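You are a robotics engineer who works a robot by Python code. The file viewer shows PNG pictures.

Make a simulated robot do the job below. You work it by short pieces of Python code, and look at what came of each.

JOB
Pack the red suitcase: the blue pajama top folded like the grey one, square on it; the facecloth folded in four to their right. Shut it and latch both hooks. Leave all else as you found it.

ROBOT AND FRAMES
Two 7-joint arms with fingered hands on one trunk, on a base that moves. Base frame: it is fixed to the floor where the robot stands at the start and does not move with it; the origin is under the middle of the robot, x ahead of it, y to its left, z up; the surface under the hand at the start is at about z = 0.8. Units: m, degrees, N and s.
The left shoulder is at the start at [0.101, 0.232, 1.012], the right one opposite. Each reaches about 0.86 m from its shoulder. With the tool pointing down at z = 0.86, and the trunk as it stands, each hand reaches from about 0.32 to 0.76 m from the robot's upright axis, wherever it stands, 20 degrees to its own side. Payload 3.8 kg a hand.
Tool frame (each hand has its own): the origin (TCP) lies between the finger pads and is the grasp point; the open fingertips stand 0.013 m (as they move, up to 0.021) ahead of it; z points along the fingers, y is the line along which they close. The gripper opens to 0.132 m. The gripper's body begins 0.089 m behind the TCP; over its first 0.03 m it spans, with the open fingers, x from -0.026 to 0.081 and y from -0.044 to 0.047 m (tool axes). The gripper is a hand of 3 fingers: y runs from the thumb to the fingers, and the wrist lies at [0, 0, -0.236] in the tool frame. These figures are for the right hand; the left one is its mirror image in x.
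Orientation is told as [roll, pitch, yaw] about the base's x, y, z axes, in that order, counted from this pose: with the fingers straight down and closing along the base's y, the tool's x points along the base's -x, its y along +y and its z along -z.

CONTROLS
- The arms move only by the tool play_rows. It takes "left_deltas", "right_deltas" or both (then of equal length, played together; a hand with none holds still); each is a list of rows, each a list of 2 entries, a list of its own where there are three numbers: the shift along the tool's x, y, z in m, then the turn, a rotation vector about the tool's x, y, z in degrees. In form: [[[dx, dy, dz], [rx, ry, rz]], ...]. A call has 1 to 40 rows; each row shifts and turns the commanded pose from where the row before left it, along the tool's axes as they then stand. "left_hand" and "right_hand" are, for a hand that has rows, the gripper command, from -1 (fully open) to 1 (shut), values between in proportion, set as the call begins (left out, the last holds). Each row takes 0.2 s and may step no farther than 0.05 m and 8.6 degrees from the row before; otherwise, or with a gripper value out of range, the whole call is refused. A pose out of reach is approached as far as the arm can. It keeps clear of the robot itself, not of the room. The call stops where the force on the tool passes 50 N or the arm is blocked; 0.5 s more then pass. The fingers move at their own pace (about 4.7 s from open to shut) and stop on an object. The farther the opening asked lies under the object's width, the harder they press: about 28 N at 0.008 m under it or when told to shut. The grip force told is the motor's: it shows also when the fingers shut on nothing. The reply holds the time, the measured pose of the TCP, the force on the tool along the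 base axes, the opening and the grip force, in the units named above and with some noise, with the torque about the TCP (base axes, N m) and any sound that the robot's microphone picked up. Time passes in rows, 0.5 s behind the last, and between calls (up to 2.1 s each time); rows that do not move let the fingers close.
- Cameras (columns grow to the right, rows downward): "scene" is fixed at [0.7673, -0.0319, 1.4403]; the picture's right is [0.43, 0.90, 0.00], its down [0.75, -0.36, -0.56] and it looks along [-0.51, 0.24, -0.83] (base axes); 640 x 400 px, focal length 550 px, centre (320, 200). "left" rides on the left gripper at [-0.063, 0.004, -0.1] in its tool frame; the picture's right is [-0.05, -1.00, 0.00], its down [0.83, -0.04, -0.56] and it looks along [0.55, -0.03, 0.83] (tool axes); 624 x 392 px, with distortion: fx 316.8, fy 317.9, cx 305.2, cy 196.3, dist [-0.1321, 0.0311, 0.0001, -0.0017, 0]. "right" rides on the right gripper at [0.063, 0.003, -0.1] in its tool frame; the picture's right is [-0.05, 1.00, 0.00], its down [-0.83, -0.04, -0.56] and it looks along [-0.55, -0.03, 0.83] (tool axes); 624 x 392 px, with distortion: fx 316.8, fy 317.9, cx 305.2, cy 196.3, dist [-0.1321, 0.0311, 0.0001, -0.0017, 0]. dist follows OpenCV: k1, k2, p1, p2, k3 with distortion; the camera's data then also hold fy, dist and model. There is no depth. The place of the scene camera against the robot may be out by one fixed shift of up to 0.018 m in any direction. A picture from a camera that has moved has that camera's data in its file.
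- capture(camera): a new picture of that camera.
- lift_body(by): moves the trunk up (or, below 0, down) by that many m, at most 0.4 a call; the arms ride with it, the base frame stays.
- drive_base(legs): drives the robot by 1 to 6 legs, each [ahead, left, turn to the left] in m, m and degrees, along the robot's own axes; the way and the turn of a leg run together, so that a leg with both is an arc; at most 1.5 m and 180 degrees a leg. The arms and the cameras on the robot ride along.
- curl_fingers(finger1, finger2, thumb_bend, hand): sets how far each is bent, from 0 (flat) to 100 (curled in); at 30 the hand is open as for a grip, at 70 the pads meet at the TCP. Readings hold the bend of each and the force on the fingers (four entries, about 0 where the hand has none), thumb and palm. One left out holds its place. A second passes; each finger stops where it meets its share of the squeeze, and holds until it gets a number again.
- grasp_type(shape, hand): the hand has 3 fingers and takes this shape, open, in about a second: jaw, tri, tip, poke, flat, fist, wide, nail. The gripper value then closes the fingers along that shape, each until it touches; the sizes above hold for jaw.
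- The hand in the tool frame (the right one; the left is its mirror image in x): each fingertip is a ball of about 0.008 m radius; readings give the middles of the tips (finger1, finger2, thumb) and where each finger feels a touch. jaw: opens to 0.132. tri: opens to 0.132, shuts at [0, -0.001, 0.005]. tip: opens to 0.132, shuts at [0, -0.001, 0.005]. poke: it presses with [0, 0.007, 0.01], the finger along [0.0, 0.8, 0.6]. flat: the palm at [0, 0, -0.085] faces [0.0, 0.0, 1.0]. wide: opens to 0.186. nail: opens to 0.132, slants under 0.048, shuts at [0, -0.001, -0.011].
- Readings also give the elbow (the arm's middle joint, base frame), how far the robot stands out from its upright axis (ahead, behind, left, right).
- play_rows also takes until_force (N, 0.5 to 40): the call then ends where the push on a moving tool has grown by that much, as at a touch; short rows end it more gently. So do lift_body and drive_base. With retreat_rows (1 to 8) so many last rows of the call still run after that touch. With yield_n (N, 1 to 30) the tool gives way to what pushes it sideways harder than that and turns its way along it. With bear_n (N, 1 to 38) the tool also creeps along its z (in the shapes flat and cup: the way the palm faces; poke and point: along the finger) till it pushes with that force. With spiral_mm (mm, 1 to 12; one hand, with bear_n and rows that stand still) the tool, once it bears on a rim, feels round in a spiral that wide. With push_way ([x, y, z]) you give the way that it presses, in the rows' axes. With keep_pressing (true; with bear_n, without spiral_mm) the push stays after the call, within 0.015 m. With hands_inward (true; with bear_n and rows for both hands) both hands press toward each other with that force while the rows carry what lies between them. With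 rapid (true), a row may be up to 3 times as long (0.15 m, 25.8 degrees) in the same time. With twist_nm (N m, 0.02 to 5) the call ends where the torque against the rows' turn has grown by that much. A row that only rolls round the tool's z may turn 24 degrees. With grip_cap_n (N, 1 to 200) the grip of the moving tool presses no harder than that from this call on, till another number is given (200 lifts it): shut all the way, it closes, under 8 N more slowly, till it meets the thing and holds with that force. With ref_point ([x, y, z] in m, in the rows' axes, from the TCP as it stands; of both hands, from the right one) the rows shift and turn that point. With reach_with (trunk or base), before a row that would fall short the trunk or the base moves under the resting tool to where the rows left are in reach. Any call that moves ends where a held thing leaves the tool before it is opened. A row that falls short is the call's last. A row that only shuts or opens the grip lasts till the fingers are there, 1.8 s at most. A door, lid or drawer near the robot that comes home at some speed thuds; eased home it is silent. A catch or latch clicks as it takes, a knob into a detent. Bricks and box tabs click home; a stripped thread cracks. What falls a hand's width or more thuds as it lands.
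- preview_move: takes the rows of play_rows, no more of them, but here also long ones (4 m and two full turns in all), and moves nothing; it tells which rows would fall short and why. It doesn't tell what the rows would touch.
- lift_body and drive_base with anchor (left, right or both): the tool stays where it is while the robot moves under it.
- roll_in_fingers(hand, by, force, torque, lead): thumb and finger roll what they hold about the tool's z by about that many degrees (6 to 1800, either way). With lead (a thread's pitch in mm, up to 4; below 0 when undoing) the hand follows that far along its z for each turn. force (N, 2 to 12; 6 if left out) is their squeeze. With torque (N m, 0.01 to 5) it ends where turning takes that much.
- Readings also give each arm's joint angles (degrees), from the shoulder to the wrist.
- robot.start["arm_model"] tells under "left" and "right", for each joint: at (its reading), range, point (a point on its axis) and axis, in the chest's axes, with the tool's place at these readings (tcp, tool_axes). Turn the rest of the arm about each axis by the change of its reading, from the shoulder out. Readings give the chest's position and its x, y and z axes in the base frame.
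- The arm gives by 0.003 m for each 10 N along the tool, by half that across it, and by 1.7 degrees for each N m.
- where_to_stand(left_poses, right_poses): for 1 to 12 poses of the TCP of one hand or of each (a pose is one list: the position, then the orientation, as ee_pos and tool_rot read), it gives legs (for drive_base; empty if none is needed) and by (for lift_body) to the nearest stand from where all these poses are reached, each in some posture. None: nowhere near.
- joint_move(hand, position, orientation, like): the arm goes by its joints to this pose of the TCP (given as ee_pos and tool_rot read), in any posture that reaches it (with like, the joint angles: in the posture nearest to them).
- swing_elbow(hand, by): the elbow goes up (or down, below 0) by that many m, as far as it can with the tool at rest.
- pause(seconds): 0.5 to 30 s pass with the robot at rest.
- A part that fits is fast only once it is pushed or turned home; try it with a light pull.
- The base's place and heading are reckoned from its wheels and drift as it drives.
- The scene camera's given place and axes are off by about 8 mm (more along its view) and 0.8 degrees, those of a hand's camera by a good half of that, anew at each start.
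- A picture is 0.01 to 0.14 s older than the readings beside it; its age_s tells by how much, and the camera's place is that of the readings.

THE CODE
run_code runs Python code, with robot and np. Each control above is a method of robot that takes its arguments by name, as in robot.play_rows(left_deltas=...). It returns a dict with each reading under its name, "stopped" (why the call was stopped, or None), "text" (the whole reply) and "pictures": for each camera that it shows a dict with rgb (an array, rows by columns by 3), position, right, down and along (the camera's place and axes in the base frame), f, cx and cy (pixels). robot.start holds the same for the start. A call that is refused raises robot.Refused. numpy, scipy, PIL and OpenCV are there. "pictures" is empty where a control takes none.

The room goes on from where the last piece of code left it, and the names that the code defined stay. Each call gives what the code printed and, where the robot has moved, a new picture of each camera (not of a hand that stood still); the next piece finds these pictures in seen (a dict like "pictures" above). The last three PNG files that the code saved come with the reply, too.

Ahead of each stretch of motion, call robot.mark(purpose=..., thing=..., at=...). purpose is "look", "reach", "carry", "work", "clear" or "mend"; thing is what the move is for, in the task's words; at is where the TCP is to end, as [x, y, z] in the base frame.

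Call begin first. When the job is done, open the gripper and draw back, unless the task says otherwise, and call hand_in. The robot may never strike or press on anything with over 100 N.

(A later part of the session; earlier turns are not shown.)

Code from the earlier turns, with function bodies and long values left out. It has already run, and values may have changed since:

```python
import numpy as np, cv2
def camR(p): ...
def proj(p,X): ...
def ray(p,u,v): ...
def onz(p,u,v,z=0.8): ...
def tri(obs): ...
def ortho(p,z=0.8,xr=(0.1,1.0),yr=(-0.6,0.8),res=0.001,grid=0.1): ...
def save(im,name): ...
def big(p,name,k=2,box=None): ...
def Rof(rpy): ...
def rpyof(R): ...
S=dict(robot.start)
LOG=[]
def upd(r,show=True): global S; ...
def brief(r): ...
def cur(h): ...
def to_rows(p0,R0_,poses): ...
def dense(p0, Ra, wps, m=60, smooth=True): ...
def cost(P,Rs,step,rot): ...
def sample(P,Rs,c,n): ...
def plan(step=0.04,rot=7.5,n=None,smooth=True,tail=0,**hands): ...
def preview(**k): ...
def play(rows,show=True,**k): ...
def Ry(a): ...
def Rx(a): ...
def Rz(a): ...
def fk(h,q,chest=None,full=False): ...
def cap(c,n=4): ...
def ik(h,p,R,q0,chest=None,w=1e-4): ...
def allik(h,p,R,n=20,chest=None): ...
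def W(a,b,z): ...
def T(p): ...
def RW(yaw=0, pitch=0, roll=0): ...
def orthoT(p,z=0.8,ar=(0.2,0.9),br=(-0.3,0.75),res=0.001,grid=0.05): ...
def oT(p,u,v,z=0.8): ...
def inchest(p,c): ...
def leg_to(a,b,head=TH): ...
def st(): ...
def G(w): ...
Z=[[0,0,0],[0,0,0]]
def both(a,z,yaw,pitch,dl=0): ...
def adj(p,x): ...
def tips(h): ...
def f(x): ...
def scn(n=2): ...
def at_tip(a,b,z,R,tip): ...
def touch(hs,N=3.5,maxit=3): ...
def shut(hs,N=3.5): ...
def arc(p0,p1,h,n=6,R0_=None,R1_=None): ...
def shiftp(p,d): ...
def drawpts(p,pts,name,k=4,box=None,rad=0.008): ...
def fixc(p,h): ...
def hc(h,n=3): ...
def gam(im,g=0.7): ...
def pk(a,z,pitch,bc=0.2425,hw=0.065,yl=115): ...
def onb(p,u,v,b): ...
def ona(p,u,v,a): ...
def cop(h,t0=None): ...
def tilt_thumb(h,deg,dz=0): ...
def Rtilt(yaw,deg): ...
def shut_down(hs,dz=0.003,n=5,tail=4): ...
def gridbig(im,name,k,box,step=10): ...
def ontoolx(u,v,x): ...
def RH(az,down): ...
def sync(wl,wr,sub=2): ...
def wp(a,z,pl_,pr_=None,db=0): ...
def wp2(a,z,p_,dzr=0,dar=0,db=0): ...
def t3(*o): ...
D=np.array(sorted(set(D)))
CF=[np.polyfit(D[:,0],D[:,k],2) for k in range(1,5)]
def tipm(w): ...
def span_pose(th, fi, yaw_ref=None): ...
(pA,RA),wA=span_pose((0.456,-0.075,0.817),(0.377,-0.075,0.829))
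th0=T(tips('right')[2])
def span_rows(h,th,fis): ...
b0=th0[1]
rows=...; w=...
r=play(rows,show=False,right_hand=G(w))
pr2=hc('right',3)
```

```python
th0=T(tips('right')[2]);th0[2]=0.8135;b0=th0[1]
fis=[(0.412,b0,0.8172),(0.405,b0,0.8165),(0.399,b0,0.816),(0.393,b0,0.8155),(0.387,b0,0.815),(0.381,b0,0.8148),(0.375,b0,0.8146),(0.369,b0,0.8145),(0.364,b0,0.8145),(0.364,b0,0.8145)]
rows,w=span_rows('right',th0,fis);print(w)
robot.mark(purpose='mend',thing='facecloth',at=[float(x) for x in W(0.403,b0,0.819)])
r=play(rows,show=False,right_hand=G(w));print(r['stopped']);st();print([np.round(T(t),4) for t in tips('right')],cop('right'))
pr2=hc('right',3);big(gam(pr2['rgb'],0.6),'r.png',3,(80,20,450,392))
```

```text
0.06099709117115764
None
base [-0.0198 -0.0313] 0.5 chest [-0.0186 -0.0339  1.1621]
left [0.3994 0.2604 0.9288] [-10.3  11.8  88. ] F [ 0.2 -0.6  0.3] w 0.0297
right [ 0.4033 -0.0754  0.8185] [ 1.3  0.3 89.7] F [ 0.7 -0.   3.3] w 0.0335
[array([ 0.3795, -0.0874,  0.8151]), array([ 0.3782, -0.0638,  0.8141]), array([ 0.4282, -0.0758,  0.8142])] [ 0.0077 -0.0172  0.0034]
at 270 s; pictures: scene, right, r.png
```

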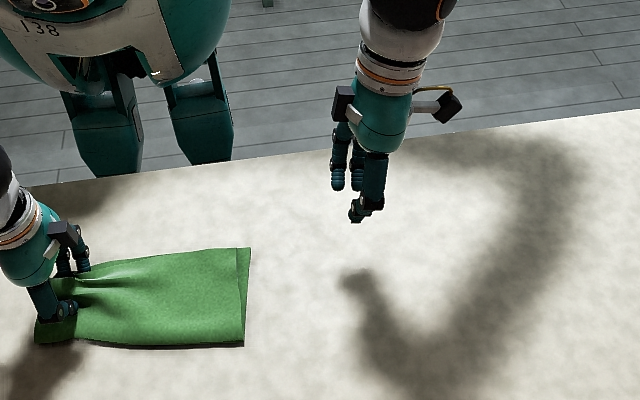

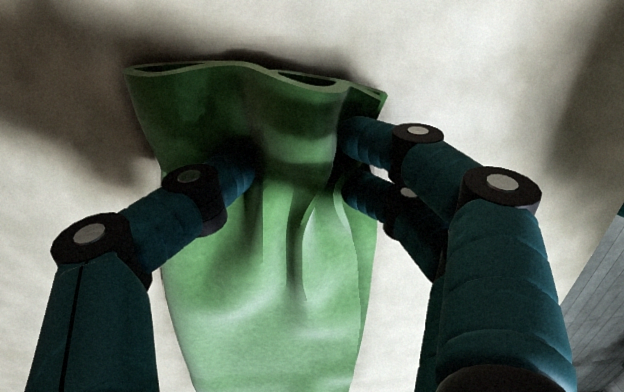

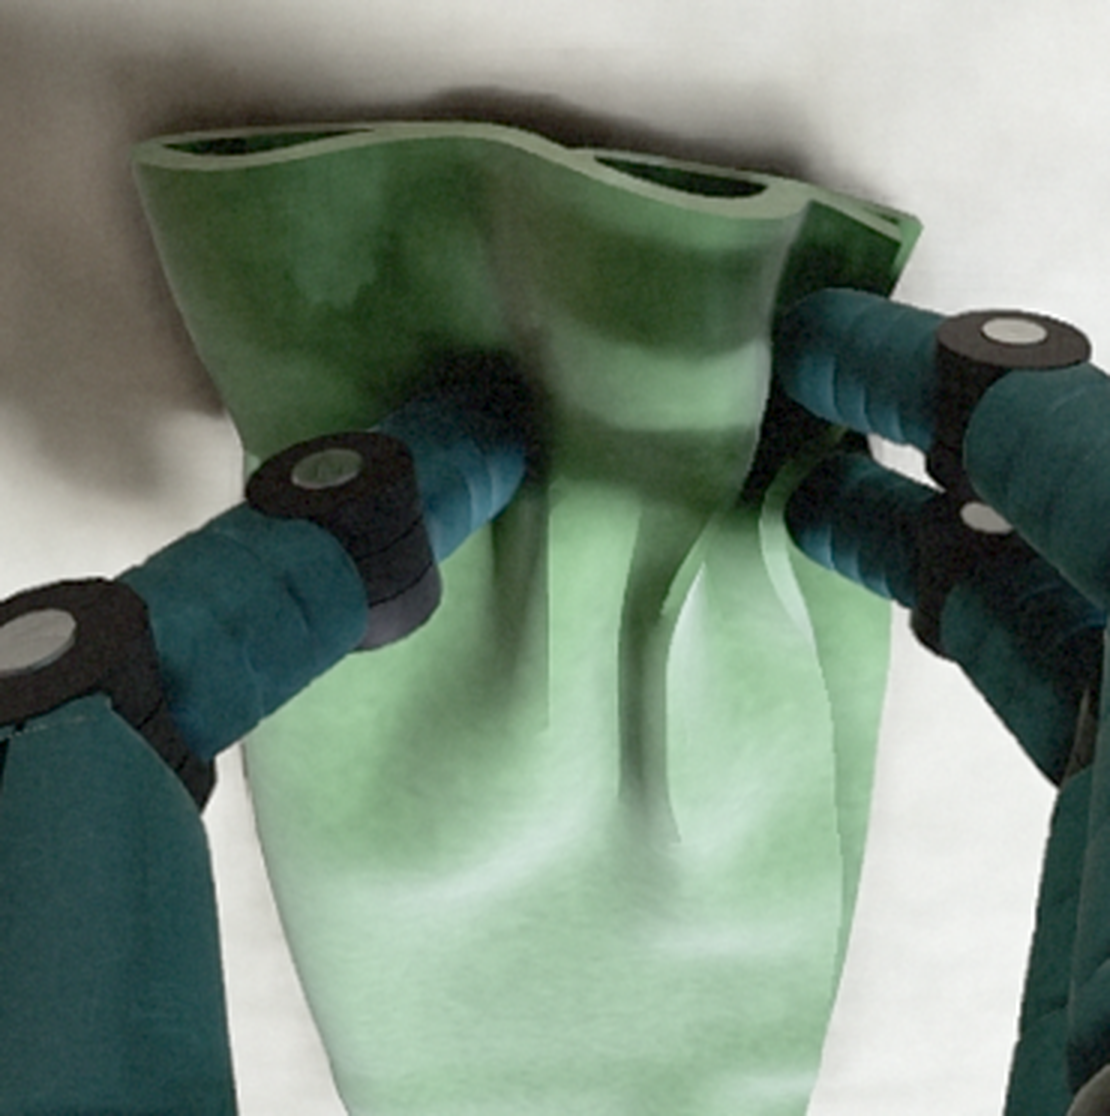

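```python
p,R=cur('right')
rows=plan(right=[(p+W(0.009,0,0.0004),R)],n=5,tail=3)
robot.mark(purpose='mend',thing='facecloth',at=[float(x) for x in p+W(0.009,0,0)])
r=play(rows,show=False,right_hand=G(0.085));print(r['stopped']);st();print([np.round(T(t),4) for t in tips('right')],cop('right'),S['right_gripper_force'],S['right_finger forces'])
pr2=hc('right',3);big(gam(pr2['rgb'],0.6),'r.png',3,(80,20,450,392))
```

```text
None
base [-0.0198 -0.0313] 0.5 chest [-0.0186 -0.0339  1.1621]
left [0.3995 0.2604 0.9288] [-10.3  11.8  88. ] F [-0.2 -0.6  0.1] w 0.0297
right [ 0.4129 -0.0749  0.8186] [ 1.1  0.3 89.7] F [1.1 0.1 2.9] w 0.086
[array([ 0.3618, -0.0865,  0.8148]), array([ 0.3626, -0.0628,  0.8148]), array([ 0.4643, -0.075 ,  0.8135])] [ 0.0105 -0.0437  0.0155] 0.0 [0.0, 0.0, 0.1, 0.0, 0.1, 0.1]
at 272 s; pictures: scene, right, r.png
```

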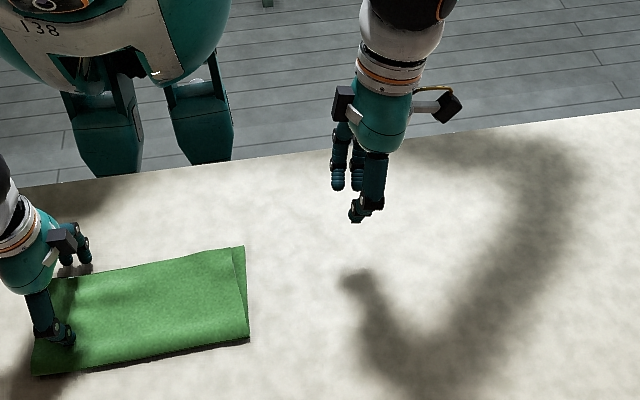

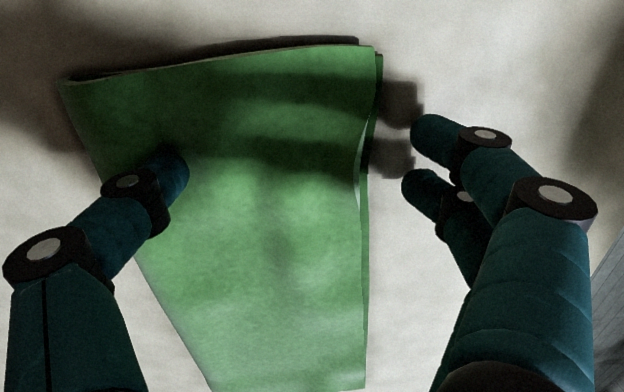

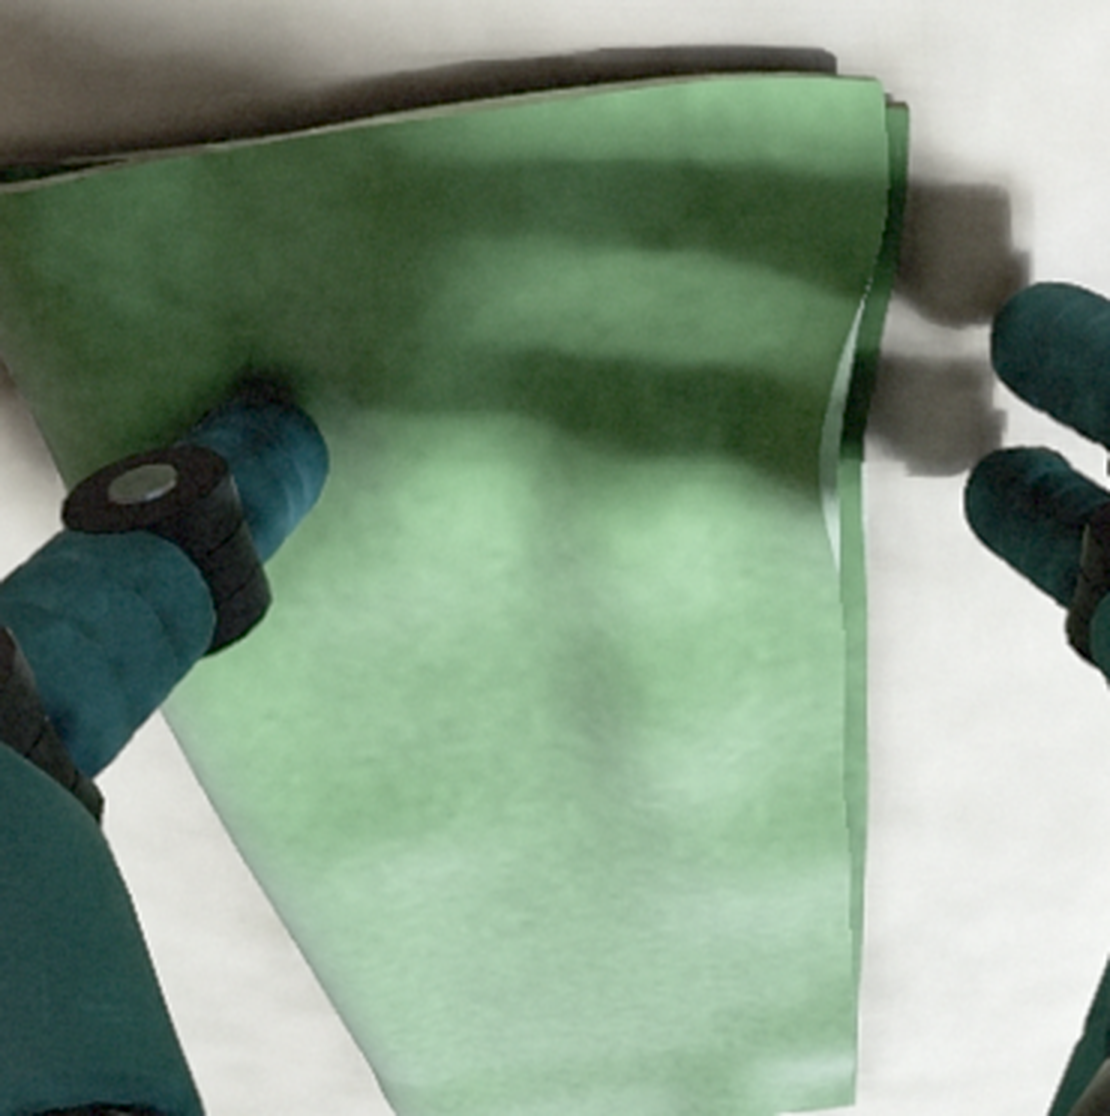

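```python
ps=scn(3);save(orthoT(ps,0.806,(0.25,0.62),(-0.2,0.25),0.0005),'o.png')
pl=hc('left',4);gridbig(pl['rgb'],'l.png',6,(230,170,390,335),20)
for nm,uv,z in[('top near R',(373,46),0.810),('low near R',(383,54),0.806),('loop R',(57,82),0.808),('near edge',(365,388),0.805),('loop',(212,390),0.808)]: print(nm,np.round(oT(pr2,*uv,z),4))
```

```text
top near R [ 0.3841 -0.1163  0.81  ]
low near R [ 0.3796 -0.1129  0.806 ]
loop R [ 0.499  -0.1136  0.808 ]
near edge [0.3723 0.1341 0.805 ]
loop [0.494  0.1206 0.808 ]
at 272 s; pictures: o.png, l.png
```

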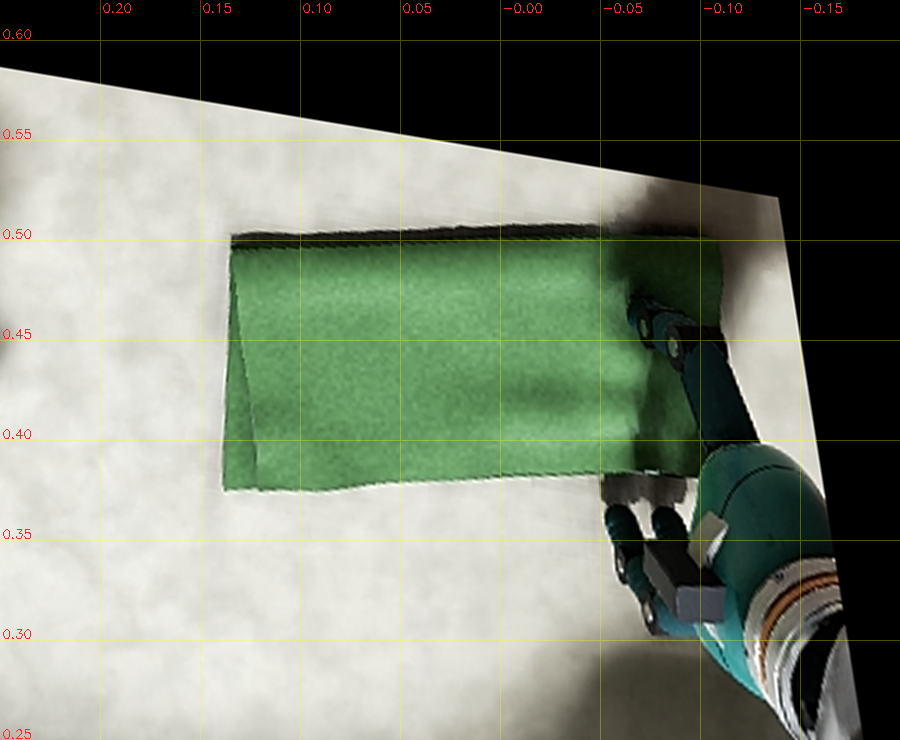

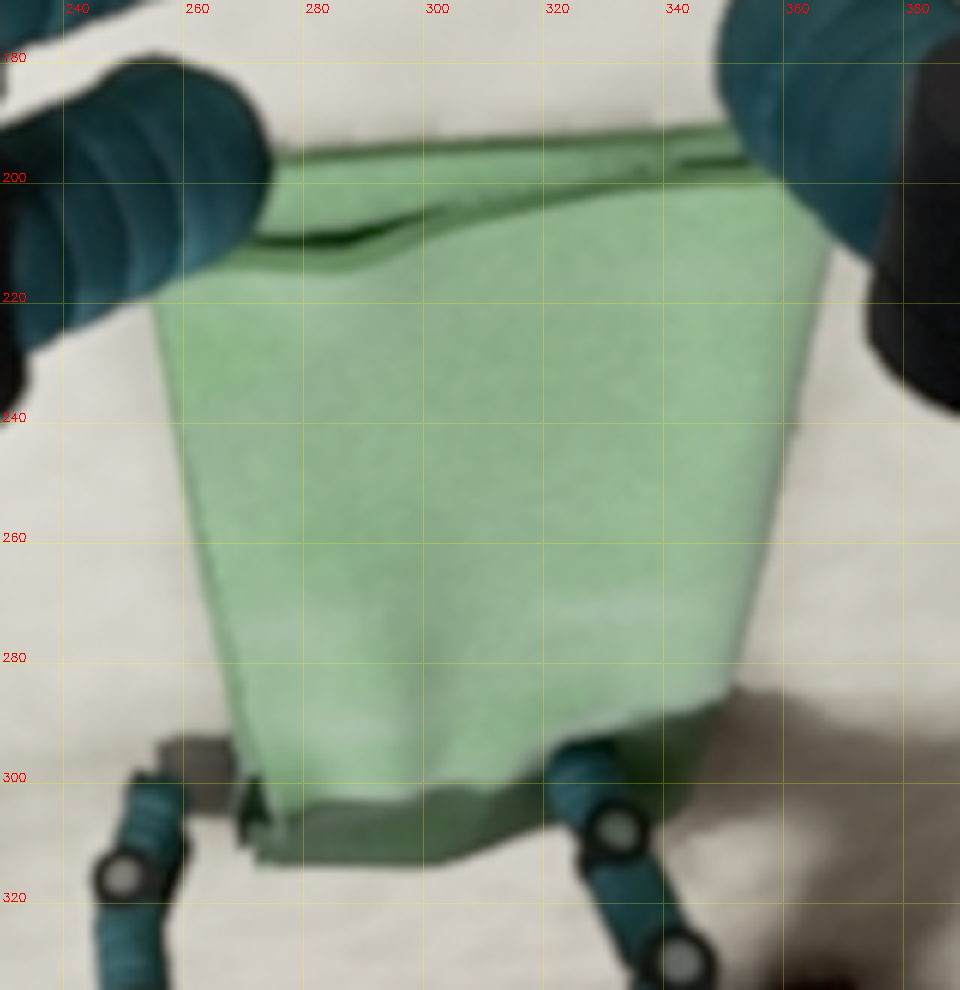

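```python
p,R=cur('right')
wr=[(p+W(0,0.002,0.022),R),(W(0.43,-0.035,0.865),RW(45,0,0)),(W(0.443,0.006,0.85),RW(1.5,0,0)),(W(0.443,0.006,0.830),RW(1.5,0,0))]
rows=plan(right=wr,step=0.03,rot=8.3,tail=1)
print(robot.preview_move(**rows)['text'])
robot.mark(purpose='reach',thing='facecloth',at=[float(x) for x in W(0.443,0.006,0.82)])
r=play(rows,show=False,right_hand=G(0.052));print(r['stopped']);st();print([np.round(T(t),4) for t in tips('right')])
pr2=hc('right',3);save(orthoT(pr2,0.807,(0.3,0.58),(-0.18,0.2),0.0004),'o.png')
```

```text
every row is in reach
right fingertips at the last pose, as now bent (base frame): [[0.428, -0.061, 0.824], [0.451, -0.068, 0.824], [0.415, -0.163, 0.825]]
None
base [-0.0198 -0.0313] 0.5 chest [-0.0184 -0.0339  1.1618]
left [0.3996 0.2602 0.9291] [-10.3  11.8  88. ] F [ 0.  -0.4  0.3] w 0.0297
right [0.4417 0.0059 0.8289] [-0.1  0.2  1.7] F [-0.1 -0.1  0.3] w 0.0517
[array([0.4285, 0.0388, 0.8239]), array([0.4529, 0.0402, 0.8226]), array([ 0.4432, -0.029 ,  0.8248])]
at 275 s; pictures: scene, right, o.png
```

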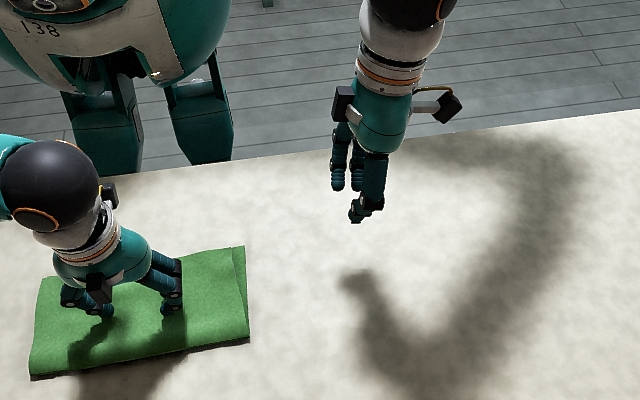

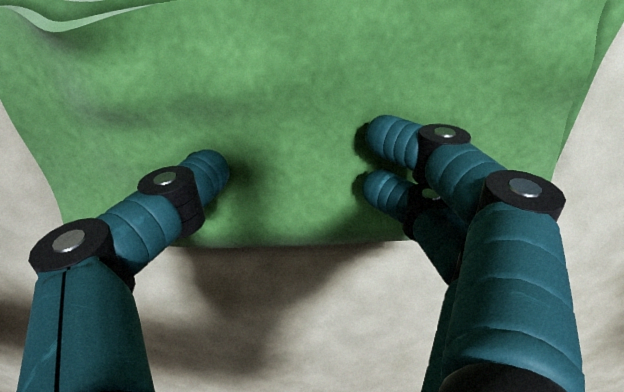

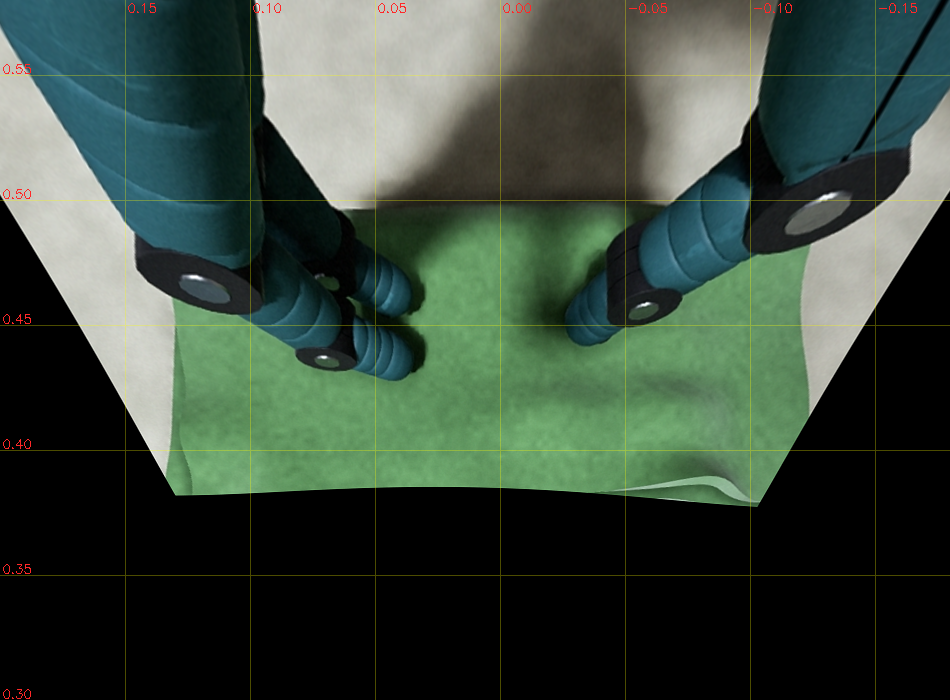

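```python
pt,Rt=tilt_thumb('right',1.6,-0.008)
r=play(plan(right=[(pt+W(0.001,-0.0005,0),Rt)],n=2),show=False)
touch(['right'],5);st();print([np.round(T(t),4) for t in tips('right')],cop('right'),S['right_finger forces'])
```

```text
base [-0.0198 -0.0313] 0.5 chest [-0.0185 -0.034   1.1618]
left [0.3994 0.2603 0.9287] [-10.3  11.8  88. ] F [-0.3 -0.4  0.6] w 0.0297
right [0.4431 0.0057 0.8187] [1.8 0.4 1.7] F [ 0.5 -0.6  3.6] w 0.0538
[array([0.4299, 0.0387, 0.8148]), array([0.4546, 0.0401, 0.8153]), array([ 0.4439, -0.0293,  0.8145])] [ 0.0069  0.0036 -0.0013] [0.0, 0.0, 0.1, 0.1, 0.0, 0.1]
at 277 s; pictures: scene, right
```

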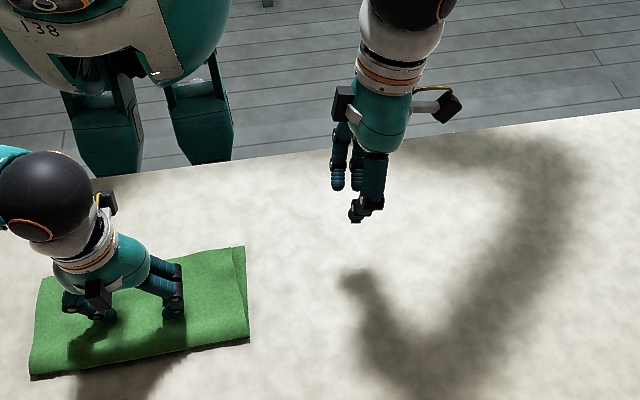

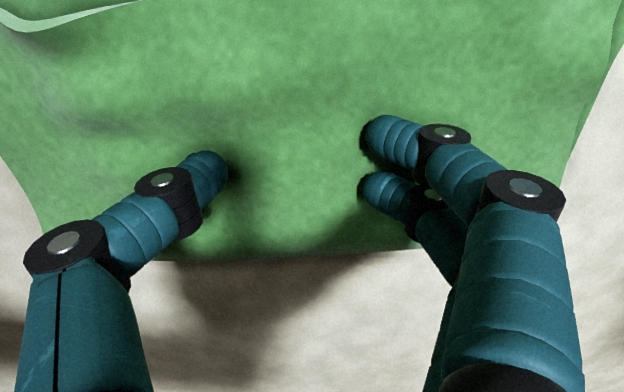

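```python
robot.mark(purpose='work',thing='facecloth',at=[float(x) for x in cur('right')[0]])
r=upd(robot.play_rows(right_deltas=[Z]*2,bear_n=4,right_hand=1,grip_cap_n=18),False);print(r['stopped']);st();print([np.round(T(t),4) for t in tips('right')],cop('right'),S['right_gripper_force'],S['right_finger forces'])
ps=scn(3);pl=hc('left',3);pr2=hc('right',3)
gridbig(ps['rgb'],'s.png',4,(20,220,270,390),50);gridbig(pl['rgb'],'l.png',6,(230,170,390,335),50)
```

```text
None
base [-0.0198 -0.0313] 0.5 chest [-0.0185 -0.0339  1.1618]
left [0.3995 0.2603 0.9289] [-10.3  11.8  88. ] F [-0.2 -0.4  0.3] w 0.0297
right [0.4427 0.0061 0.8198] [1.8 0.4 1.7] F [ 0.3 -0.   3.1] w 0.0041
[array([0.4312, 0.0098, 0.8132]), array([0.4544, 0.0106, 0.8146]), array([ 0.4426, -0.0103,  0.8152])] [ 0.0046  0.0054 -0.0003] 18.2 [0.0, 0.1, 0.0, 0.0, 0.0, 0.0]
at 281 s; pictures: scene, right, s.png, l.png
```

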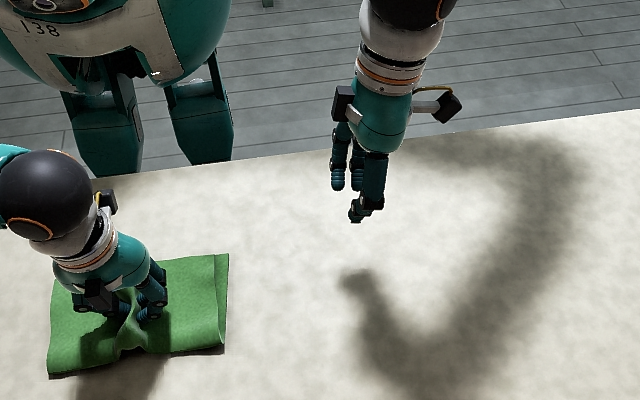

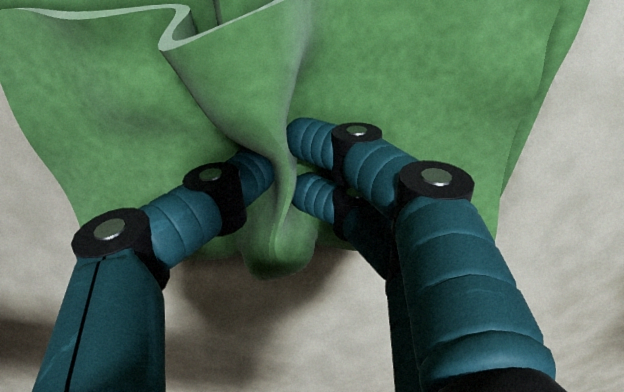

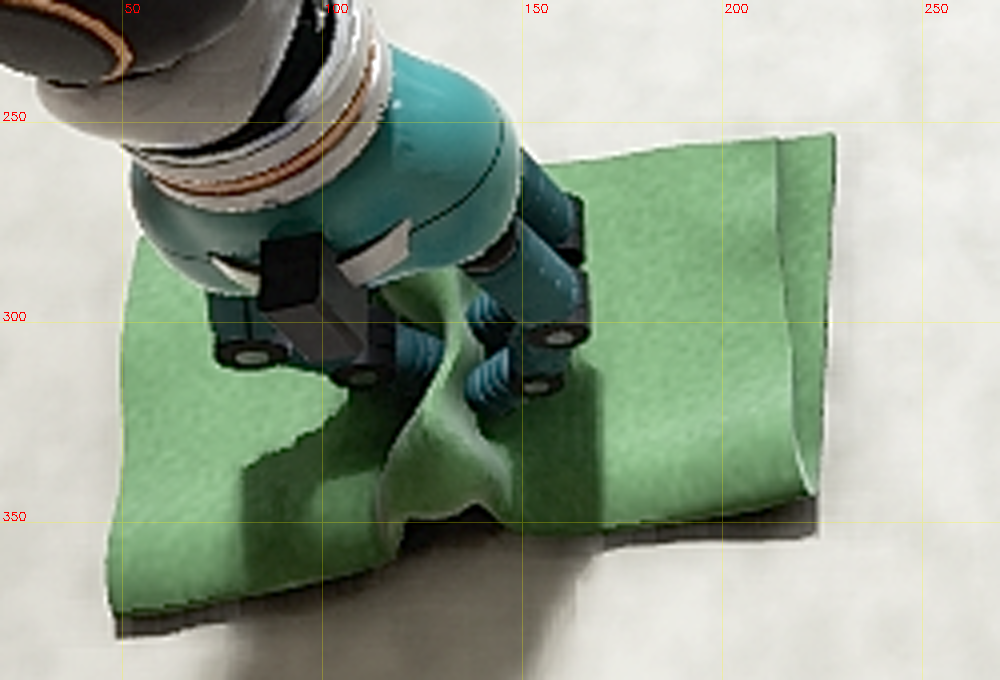

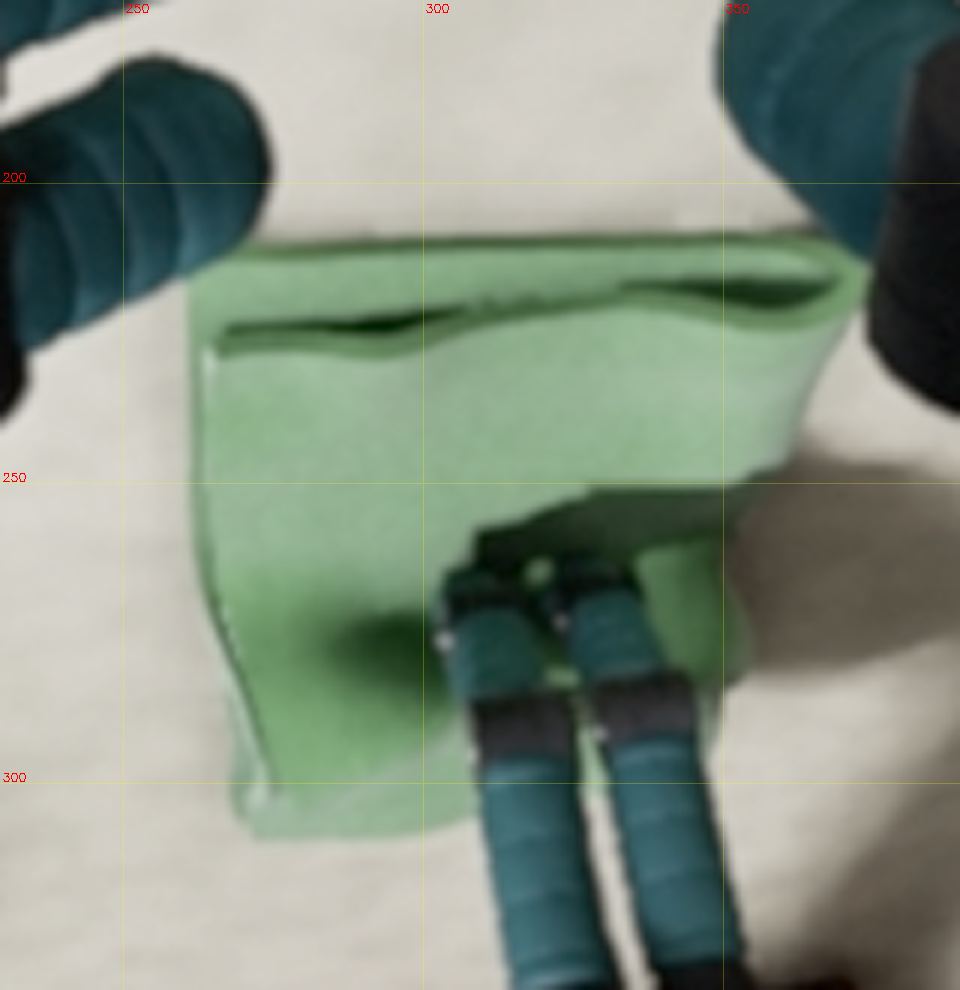

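```python
p,R=cur('right')
rows=plan(right=[(p+W(0,0,0.06),R),(W(0.443,0.006,0.965),RW(1.5,0,0))],step=0.022,tail=1)
robot.mark(purpose='work',thing='facecloth',at=[float(x) for x in W(0.443,0.006,0.965)])
r=play(rows,show=False);print(r['stopped']);st();print(S['right_gripper_force'])
ps=scn(3);pl=hc('left',3);pr2=hc('right',3)
gridbig(ps['rgb'],'s.png',4,(0,170,250,380),50);gridbig(pl['rgb'],'l.png',4,(200,200,420,392),50)
```

```text
None
base [-0.0198 -0.0313] 0.5 chest [-0.0186 -0.0339  1.1622]
left [0.3995 0.2604 0.9286] [-10.3  11.9  88. ] F [-0.1 -0.3  0.5] w 0.0297
right [0.443  0.0056 0.9635] [0.  0.  1.5] F [-0.1 -0.2 -0.4] w 0.0041
18.4
at 284 s; pictures: scene, right, s.png, l.png
```

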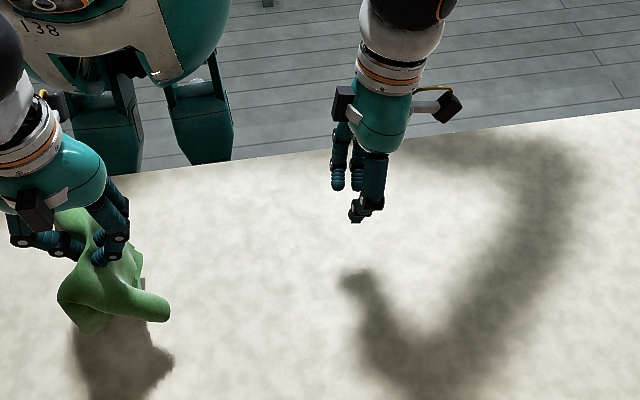

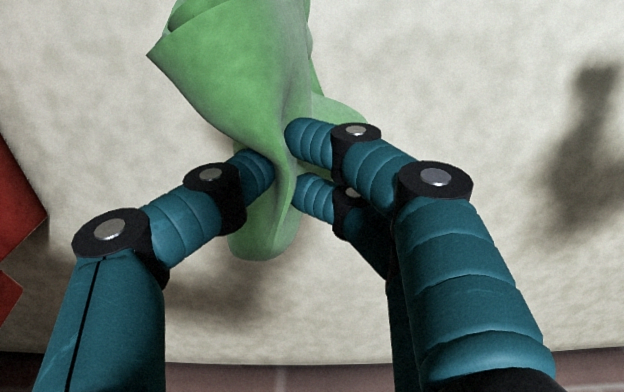

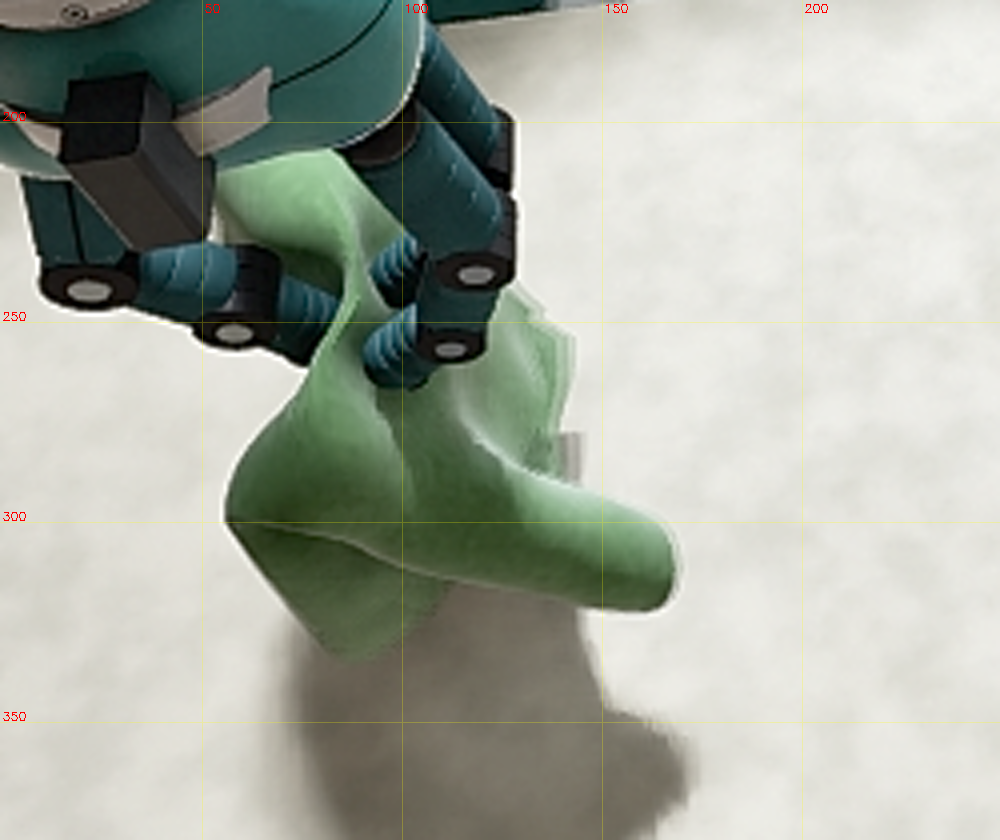

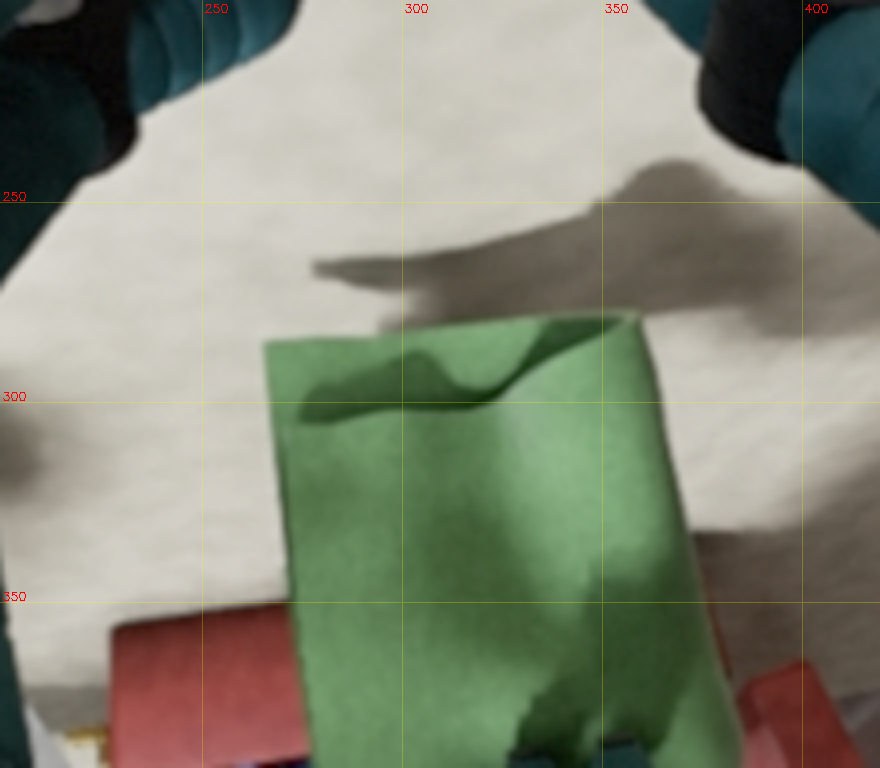

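```python
wr=[(W(0.455,-0.09,1.015),RW(-35,0,0)),(W(0.49,-0.245,1.025),RW(-90,0,0))]
wl=[(W(0.43,0.245,1.0),RW(90,5,-20))]
rows=plan(right=wr,left=wl,step=0.03,rot=7.5)
print(robot.preview_move(**rows)['text'])
robot.mark(purpose='carry',thing='facecloth',at=[float(x) for x in W(0.465,-0.645,1.02)])
r=play(rows,show=False);print(r['stopped'])
if not r['stopped']:
    r=upd(robot.drive_base(legs=[leg_to(-0.045,-0.43)]),False);print(r['stopped'])
st()
pl=hc('left',3);pr2=hc('right',3)
big(gam(pl['rgb'],0.7),'l.png',2);big(gam(pr2['rgb'],0.7),'r.png',2)
```

```text
every row is in reach
left fingertips at the last pose, as now bent (base frame): [[0.462, 0.135, 0.989], [0.455, 0.113, 0.997], [0.503, 0.111, 0.998]]
right fingertips at the last pose, as now bent (base frame): [[0.412, -0.358, 1.02], [0.406, -0.381, 1.021], [0.389, -0.364, 1.022]]
None
None
base [-0.0542 -0.4264] -0.20000000000000107 chest [-0.0465 -0.4261  1.1619]
left [ 0.4051 -0.1524  1.0001] [-5.2 19.9 87.5] F [ 0.2 -0.6  0.3] w 0.0297
right [ 0.4591 -0.6428  1.0256] [  0.    0.  -90.8] F [ 0.2 -0.1 -0.2] w 0.0031
at 293 s; pictures: scene, right, left, l.png, r.png
```

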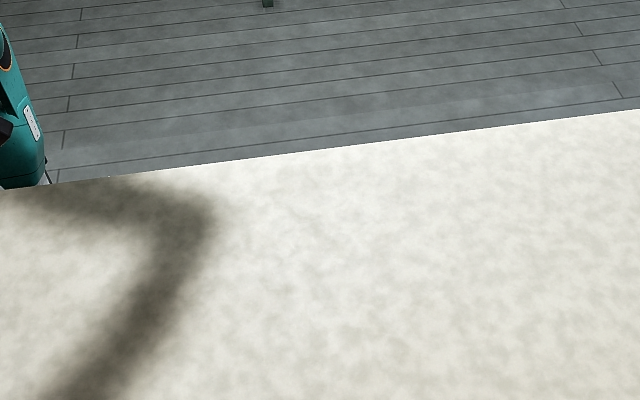

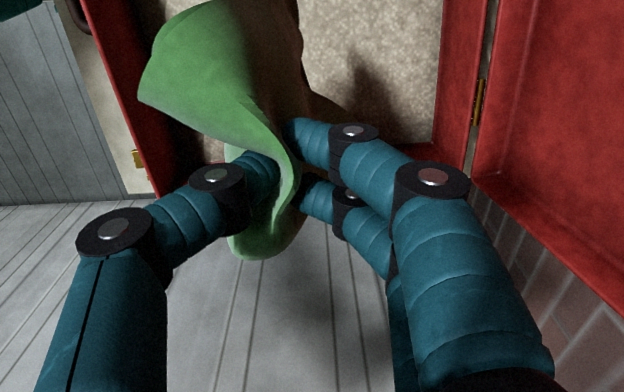

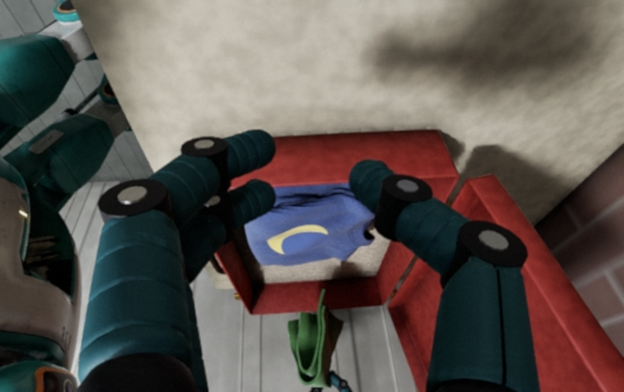

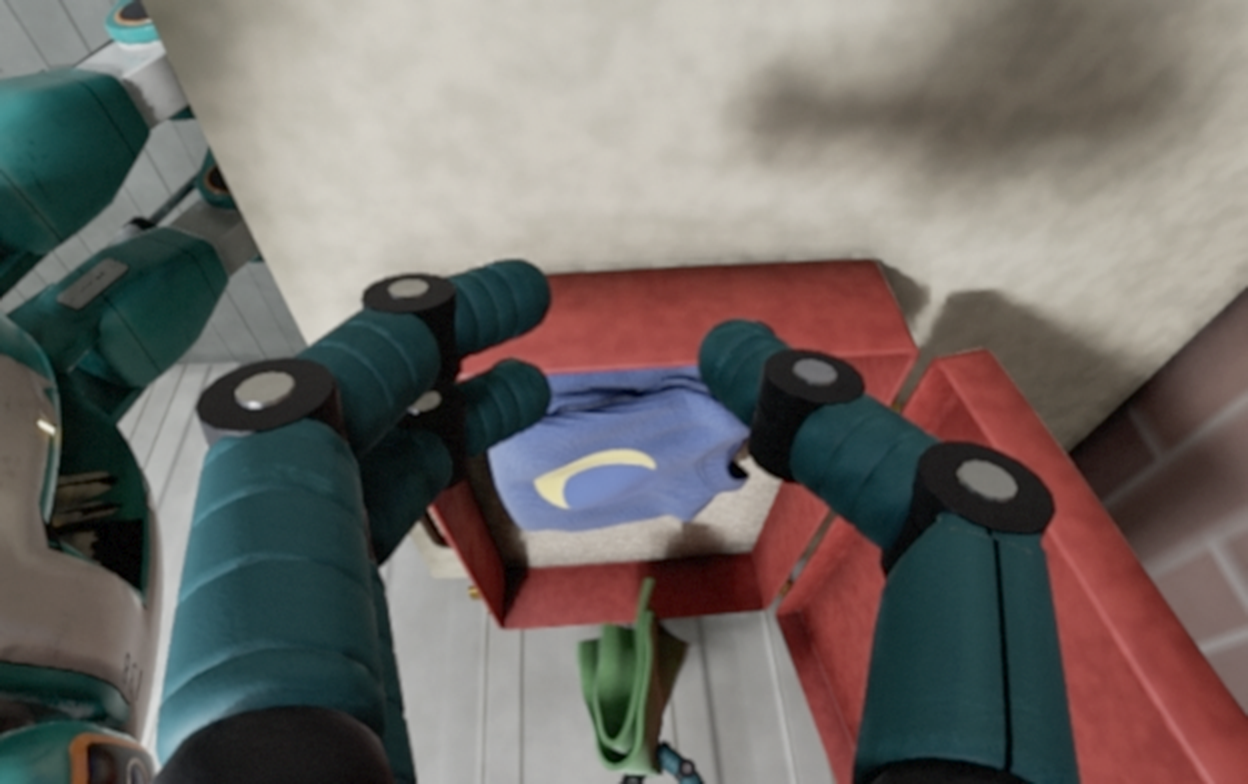

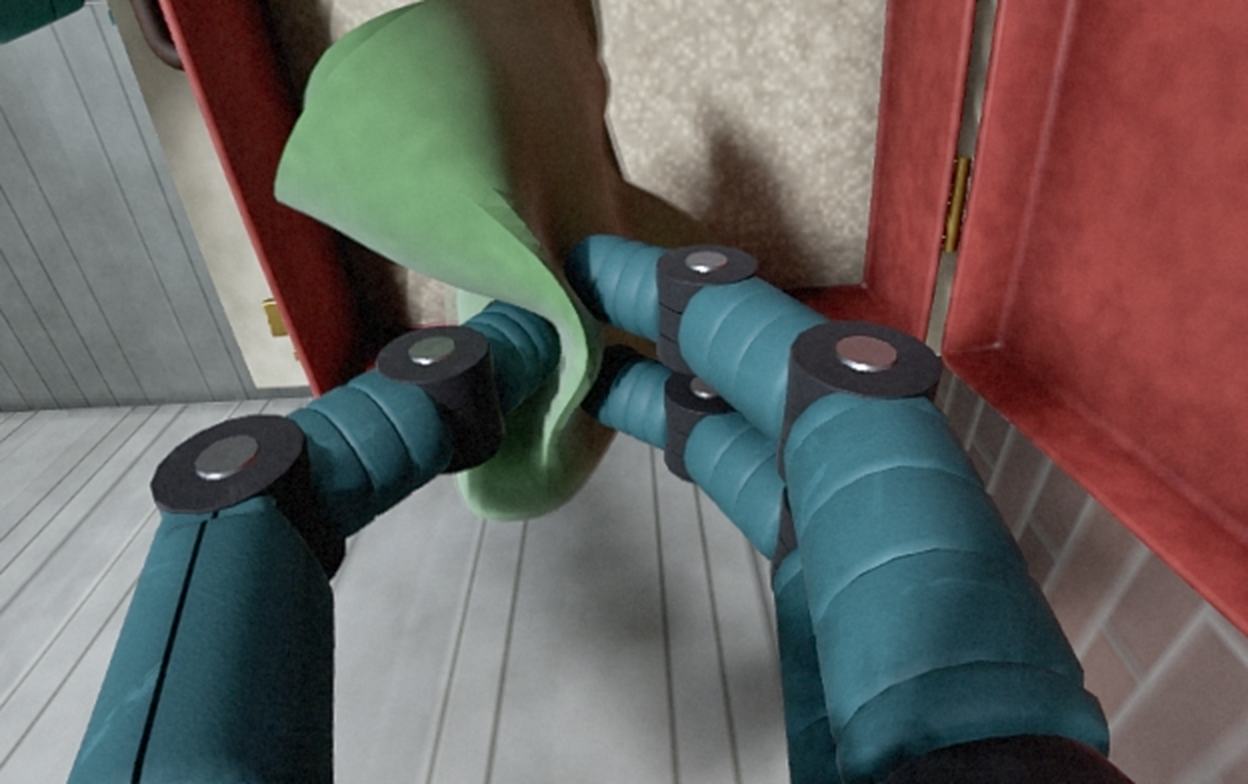

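```python
print('floor back-right R',np.round(oT(pr2,432,142,0.806),4),' L',np.round(oT(pl,377,276,0.806),4),t3((pr2,432,142),(pl,377,276)))
print('floor back edge',np.round(oT(pr2,443,5,0.806),4))
print('rim front',np.round(oT(pr2,80,5,0.875),4),np.round(oT(pr2,158,195,0.875),4))
print('rim back',np.round(oT(pr2,487,5,0.875),4),np.round(oT(pr2,465,165,0.875),4))
print('rim L: front right',np.round(oT(pl,251,314,0.875),4),'back right',np.round(oT(pl,383,305,0.875),4),'back left',np.round(oT(pl,458,176,0.875),4),'bottom back left',np.round(oT(pl,439,130,0.801),4))
for uv in[(262,265),(300,263),(342,260),(372,240)]: print('top edge',np.round(oT(pl,*uv,0.85),4))
print('hook R',np.round(oT(pr2,137,158,0.86),4),t3((pr2,133,158),(pl,235,296)))
print('cloth low corner',np.round(onb(pl,324,290,-0.58),4),np.round(onb(pl,289,322,-0.60),4),np.round(onb(pl,343,323,-0.69),4),np.round(onb(pl,305,385,-0.58),4))
gridbig(pl['rgb'],'l.png',6,(225,230,400,392),20)
```

```text
floor back-right R [ 0.6001 -0.7361  0.806 ]  L [ 0.6048 -0.7501  0.806 ] (array([ 0.5986, -0.7332,  0.8123]), array([0.0011, 0.0011]))
floor back edge [ 0.5936 -0.5972  0.806 ]
rim front [ 0.3002 -0.5734  0.875 ] [ 0.3107 -0.743   0.875 ]
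rim back [ 0.6002 -0.5945  0.875 ] [ 0.6073 -0.7287  0.875 ]
rim L: front right [ 0.3144 -0.7558  0.875 ] back right [ 0.6055 -0.7496  0.875 ] back left [ 0.5787 -0.3037  0.875 ] bottom back left [ 0.5832 -0.3061  0.801 ]
top edge [ 0.3536 -0.5568  0.85  ]
top edge [ 0.4177 -0.5555  0.85  ]
top edge [ 0.4891 -0.552   0.85  ]
top edge [ 0.527  -0.4849  0.85  ]
hook R [ 0.2938 -0.7085  0.86  ] (array([ 0.2839, -0.7128,  0.8488]), array([0.0014, 0.0014]))
cloth low corner [ 0.4566 -0.58    0.8908] [ 0.3953 -0.6     0.9357] [ 0.5007 -0.69    0.9215] [ 0.4147 -0.58    1.0347]
at 293 s; pictures: l.png
```

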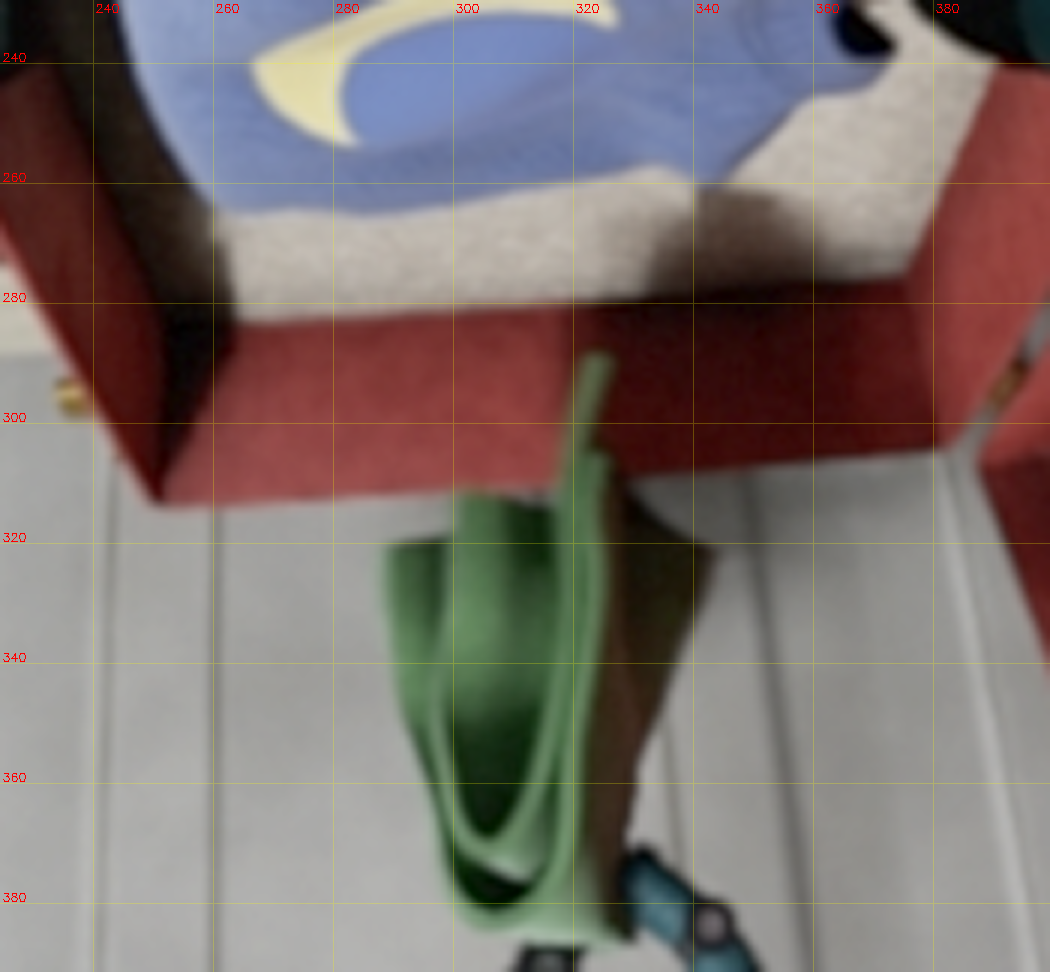

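```python
YS=3.0
def RS(yaw=0,pitch=0,roll=0): return Rz(YS)@RW(yaw,pitch,roll)
wr=[(W(0.475,-0.650,0.985),RS(-90,22,0)),(W(0.480,-0.653,0.935),RS(-90,38,0)),(W(0.462,-0.654,0.893),RS(-90,40,0)),(W(0.438,-0.655,0.860),RS(-90,40,0)),(W(0.416,-0.656,0.836),RS(-90,40,0))]
rows=plan(right=wr,step=0.02,rot=7,tail=1)
pv=robot.preview_move(**rows)['text'];print(pv)
if pv.startswith('every'):
    robot.mark(purpose='carry',thing='facecloth',at=[float(x) for x in W(0.416,-0.656,0.836)])
    r=play(rows,show=False);print(r['stopped']);st()
    pl=hc('left',3);pr2=hc('right',3)
    gridbig(pl['rgb'],'l.png',6,(225,210,400,350),20);big(gam(pr2['rgb'],0.6),'r.png',2)
```

```text
every row is in reach
right fingertips at the last pose, as now bent (base frame): [[0.232, -0.733, 0.834], [0.226, -0.757, 0.835], [0.214, -0.742, 0.825]]
None
base [-0.0542 -0.4265] -0.20000000000000107 chest [-0.0466 -0.4257  1.1617]
left [ 0.4049 -0.152   1.    ] [-5.2 19.9 87.5] F [-0.  -0.7  0. ] w 0.0297
right [ 0.4166 -0.6555  0.8385] [ 40.4   0.  -86.8] F [ 2.5 -0.1  4.7] w 0.0029
at 298 s; pictures: scene, right, l.png, r.png
```

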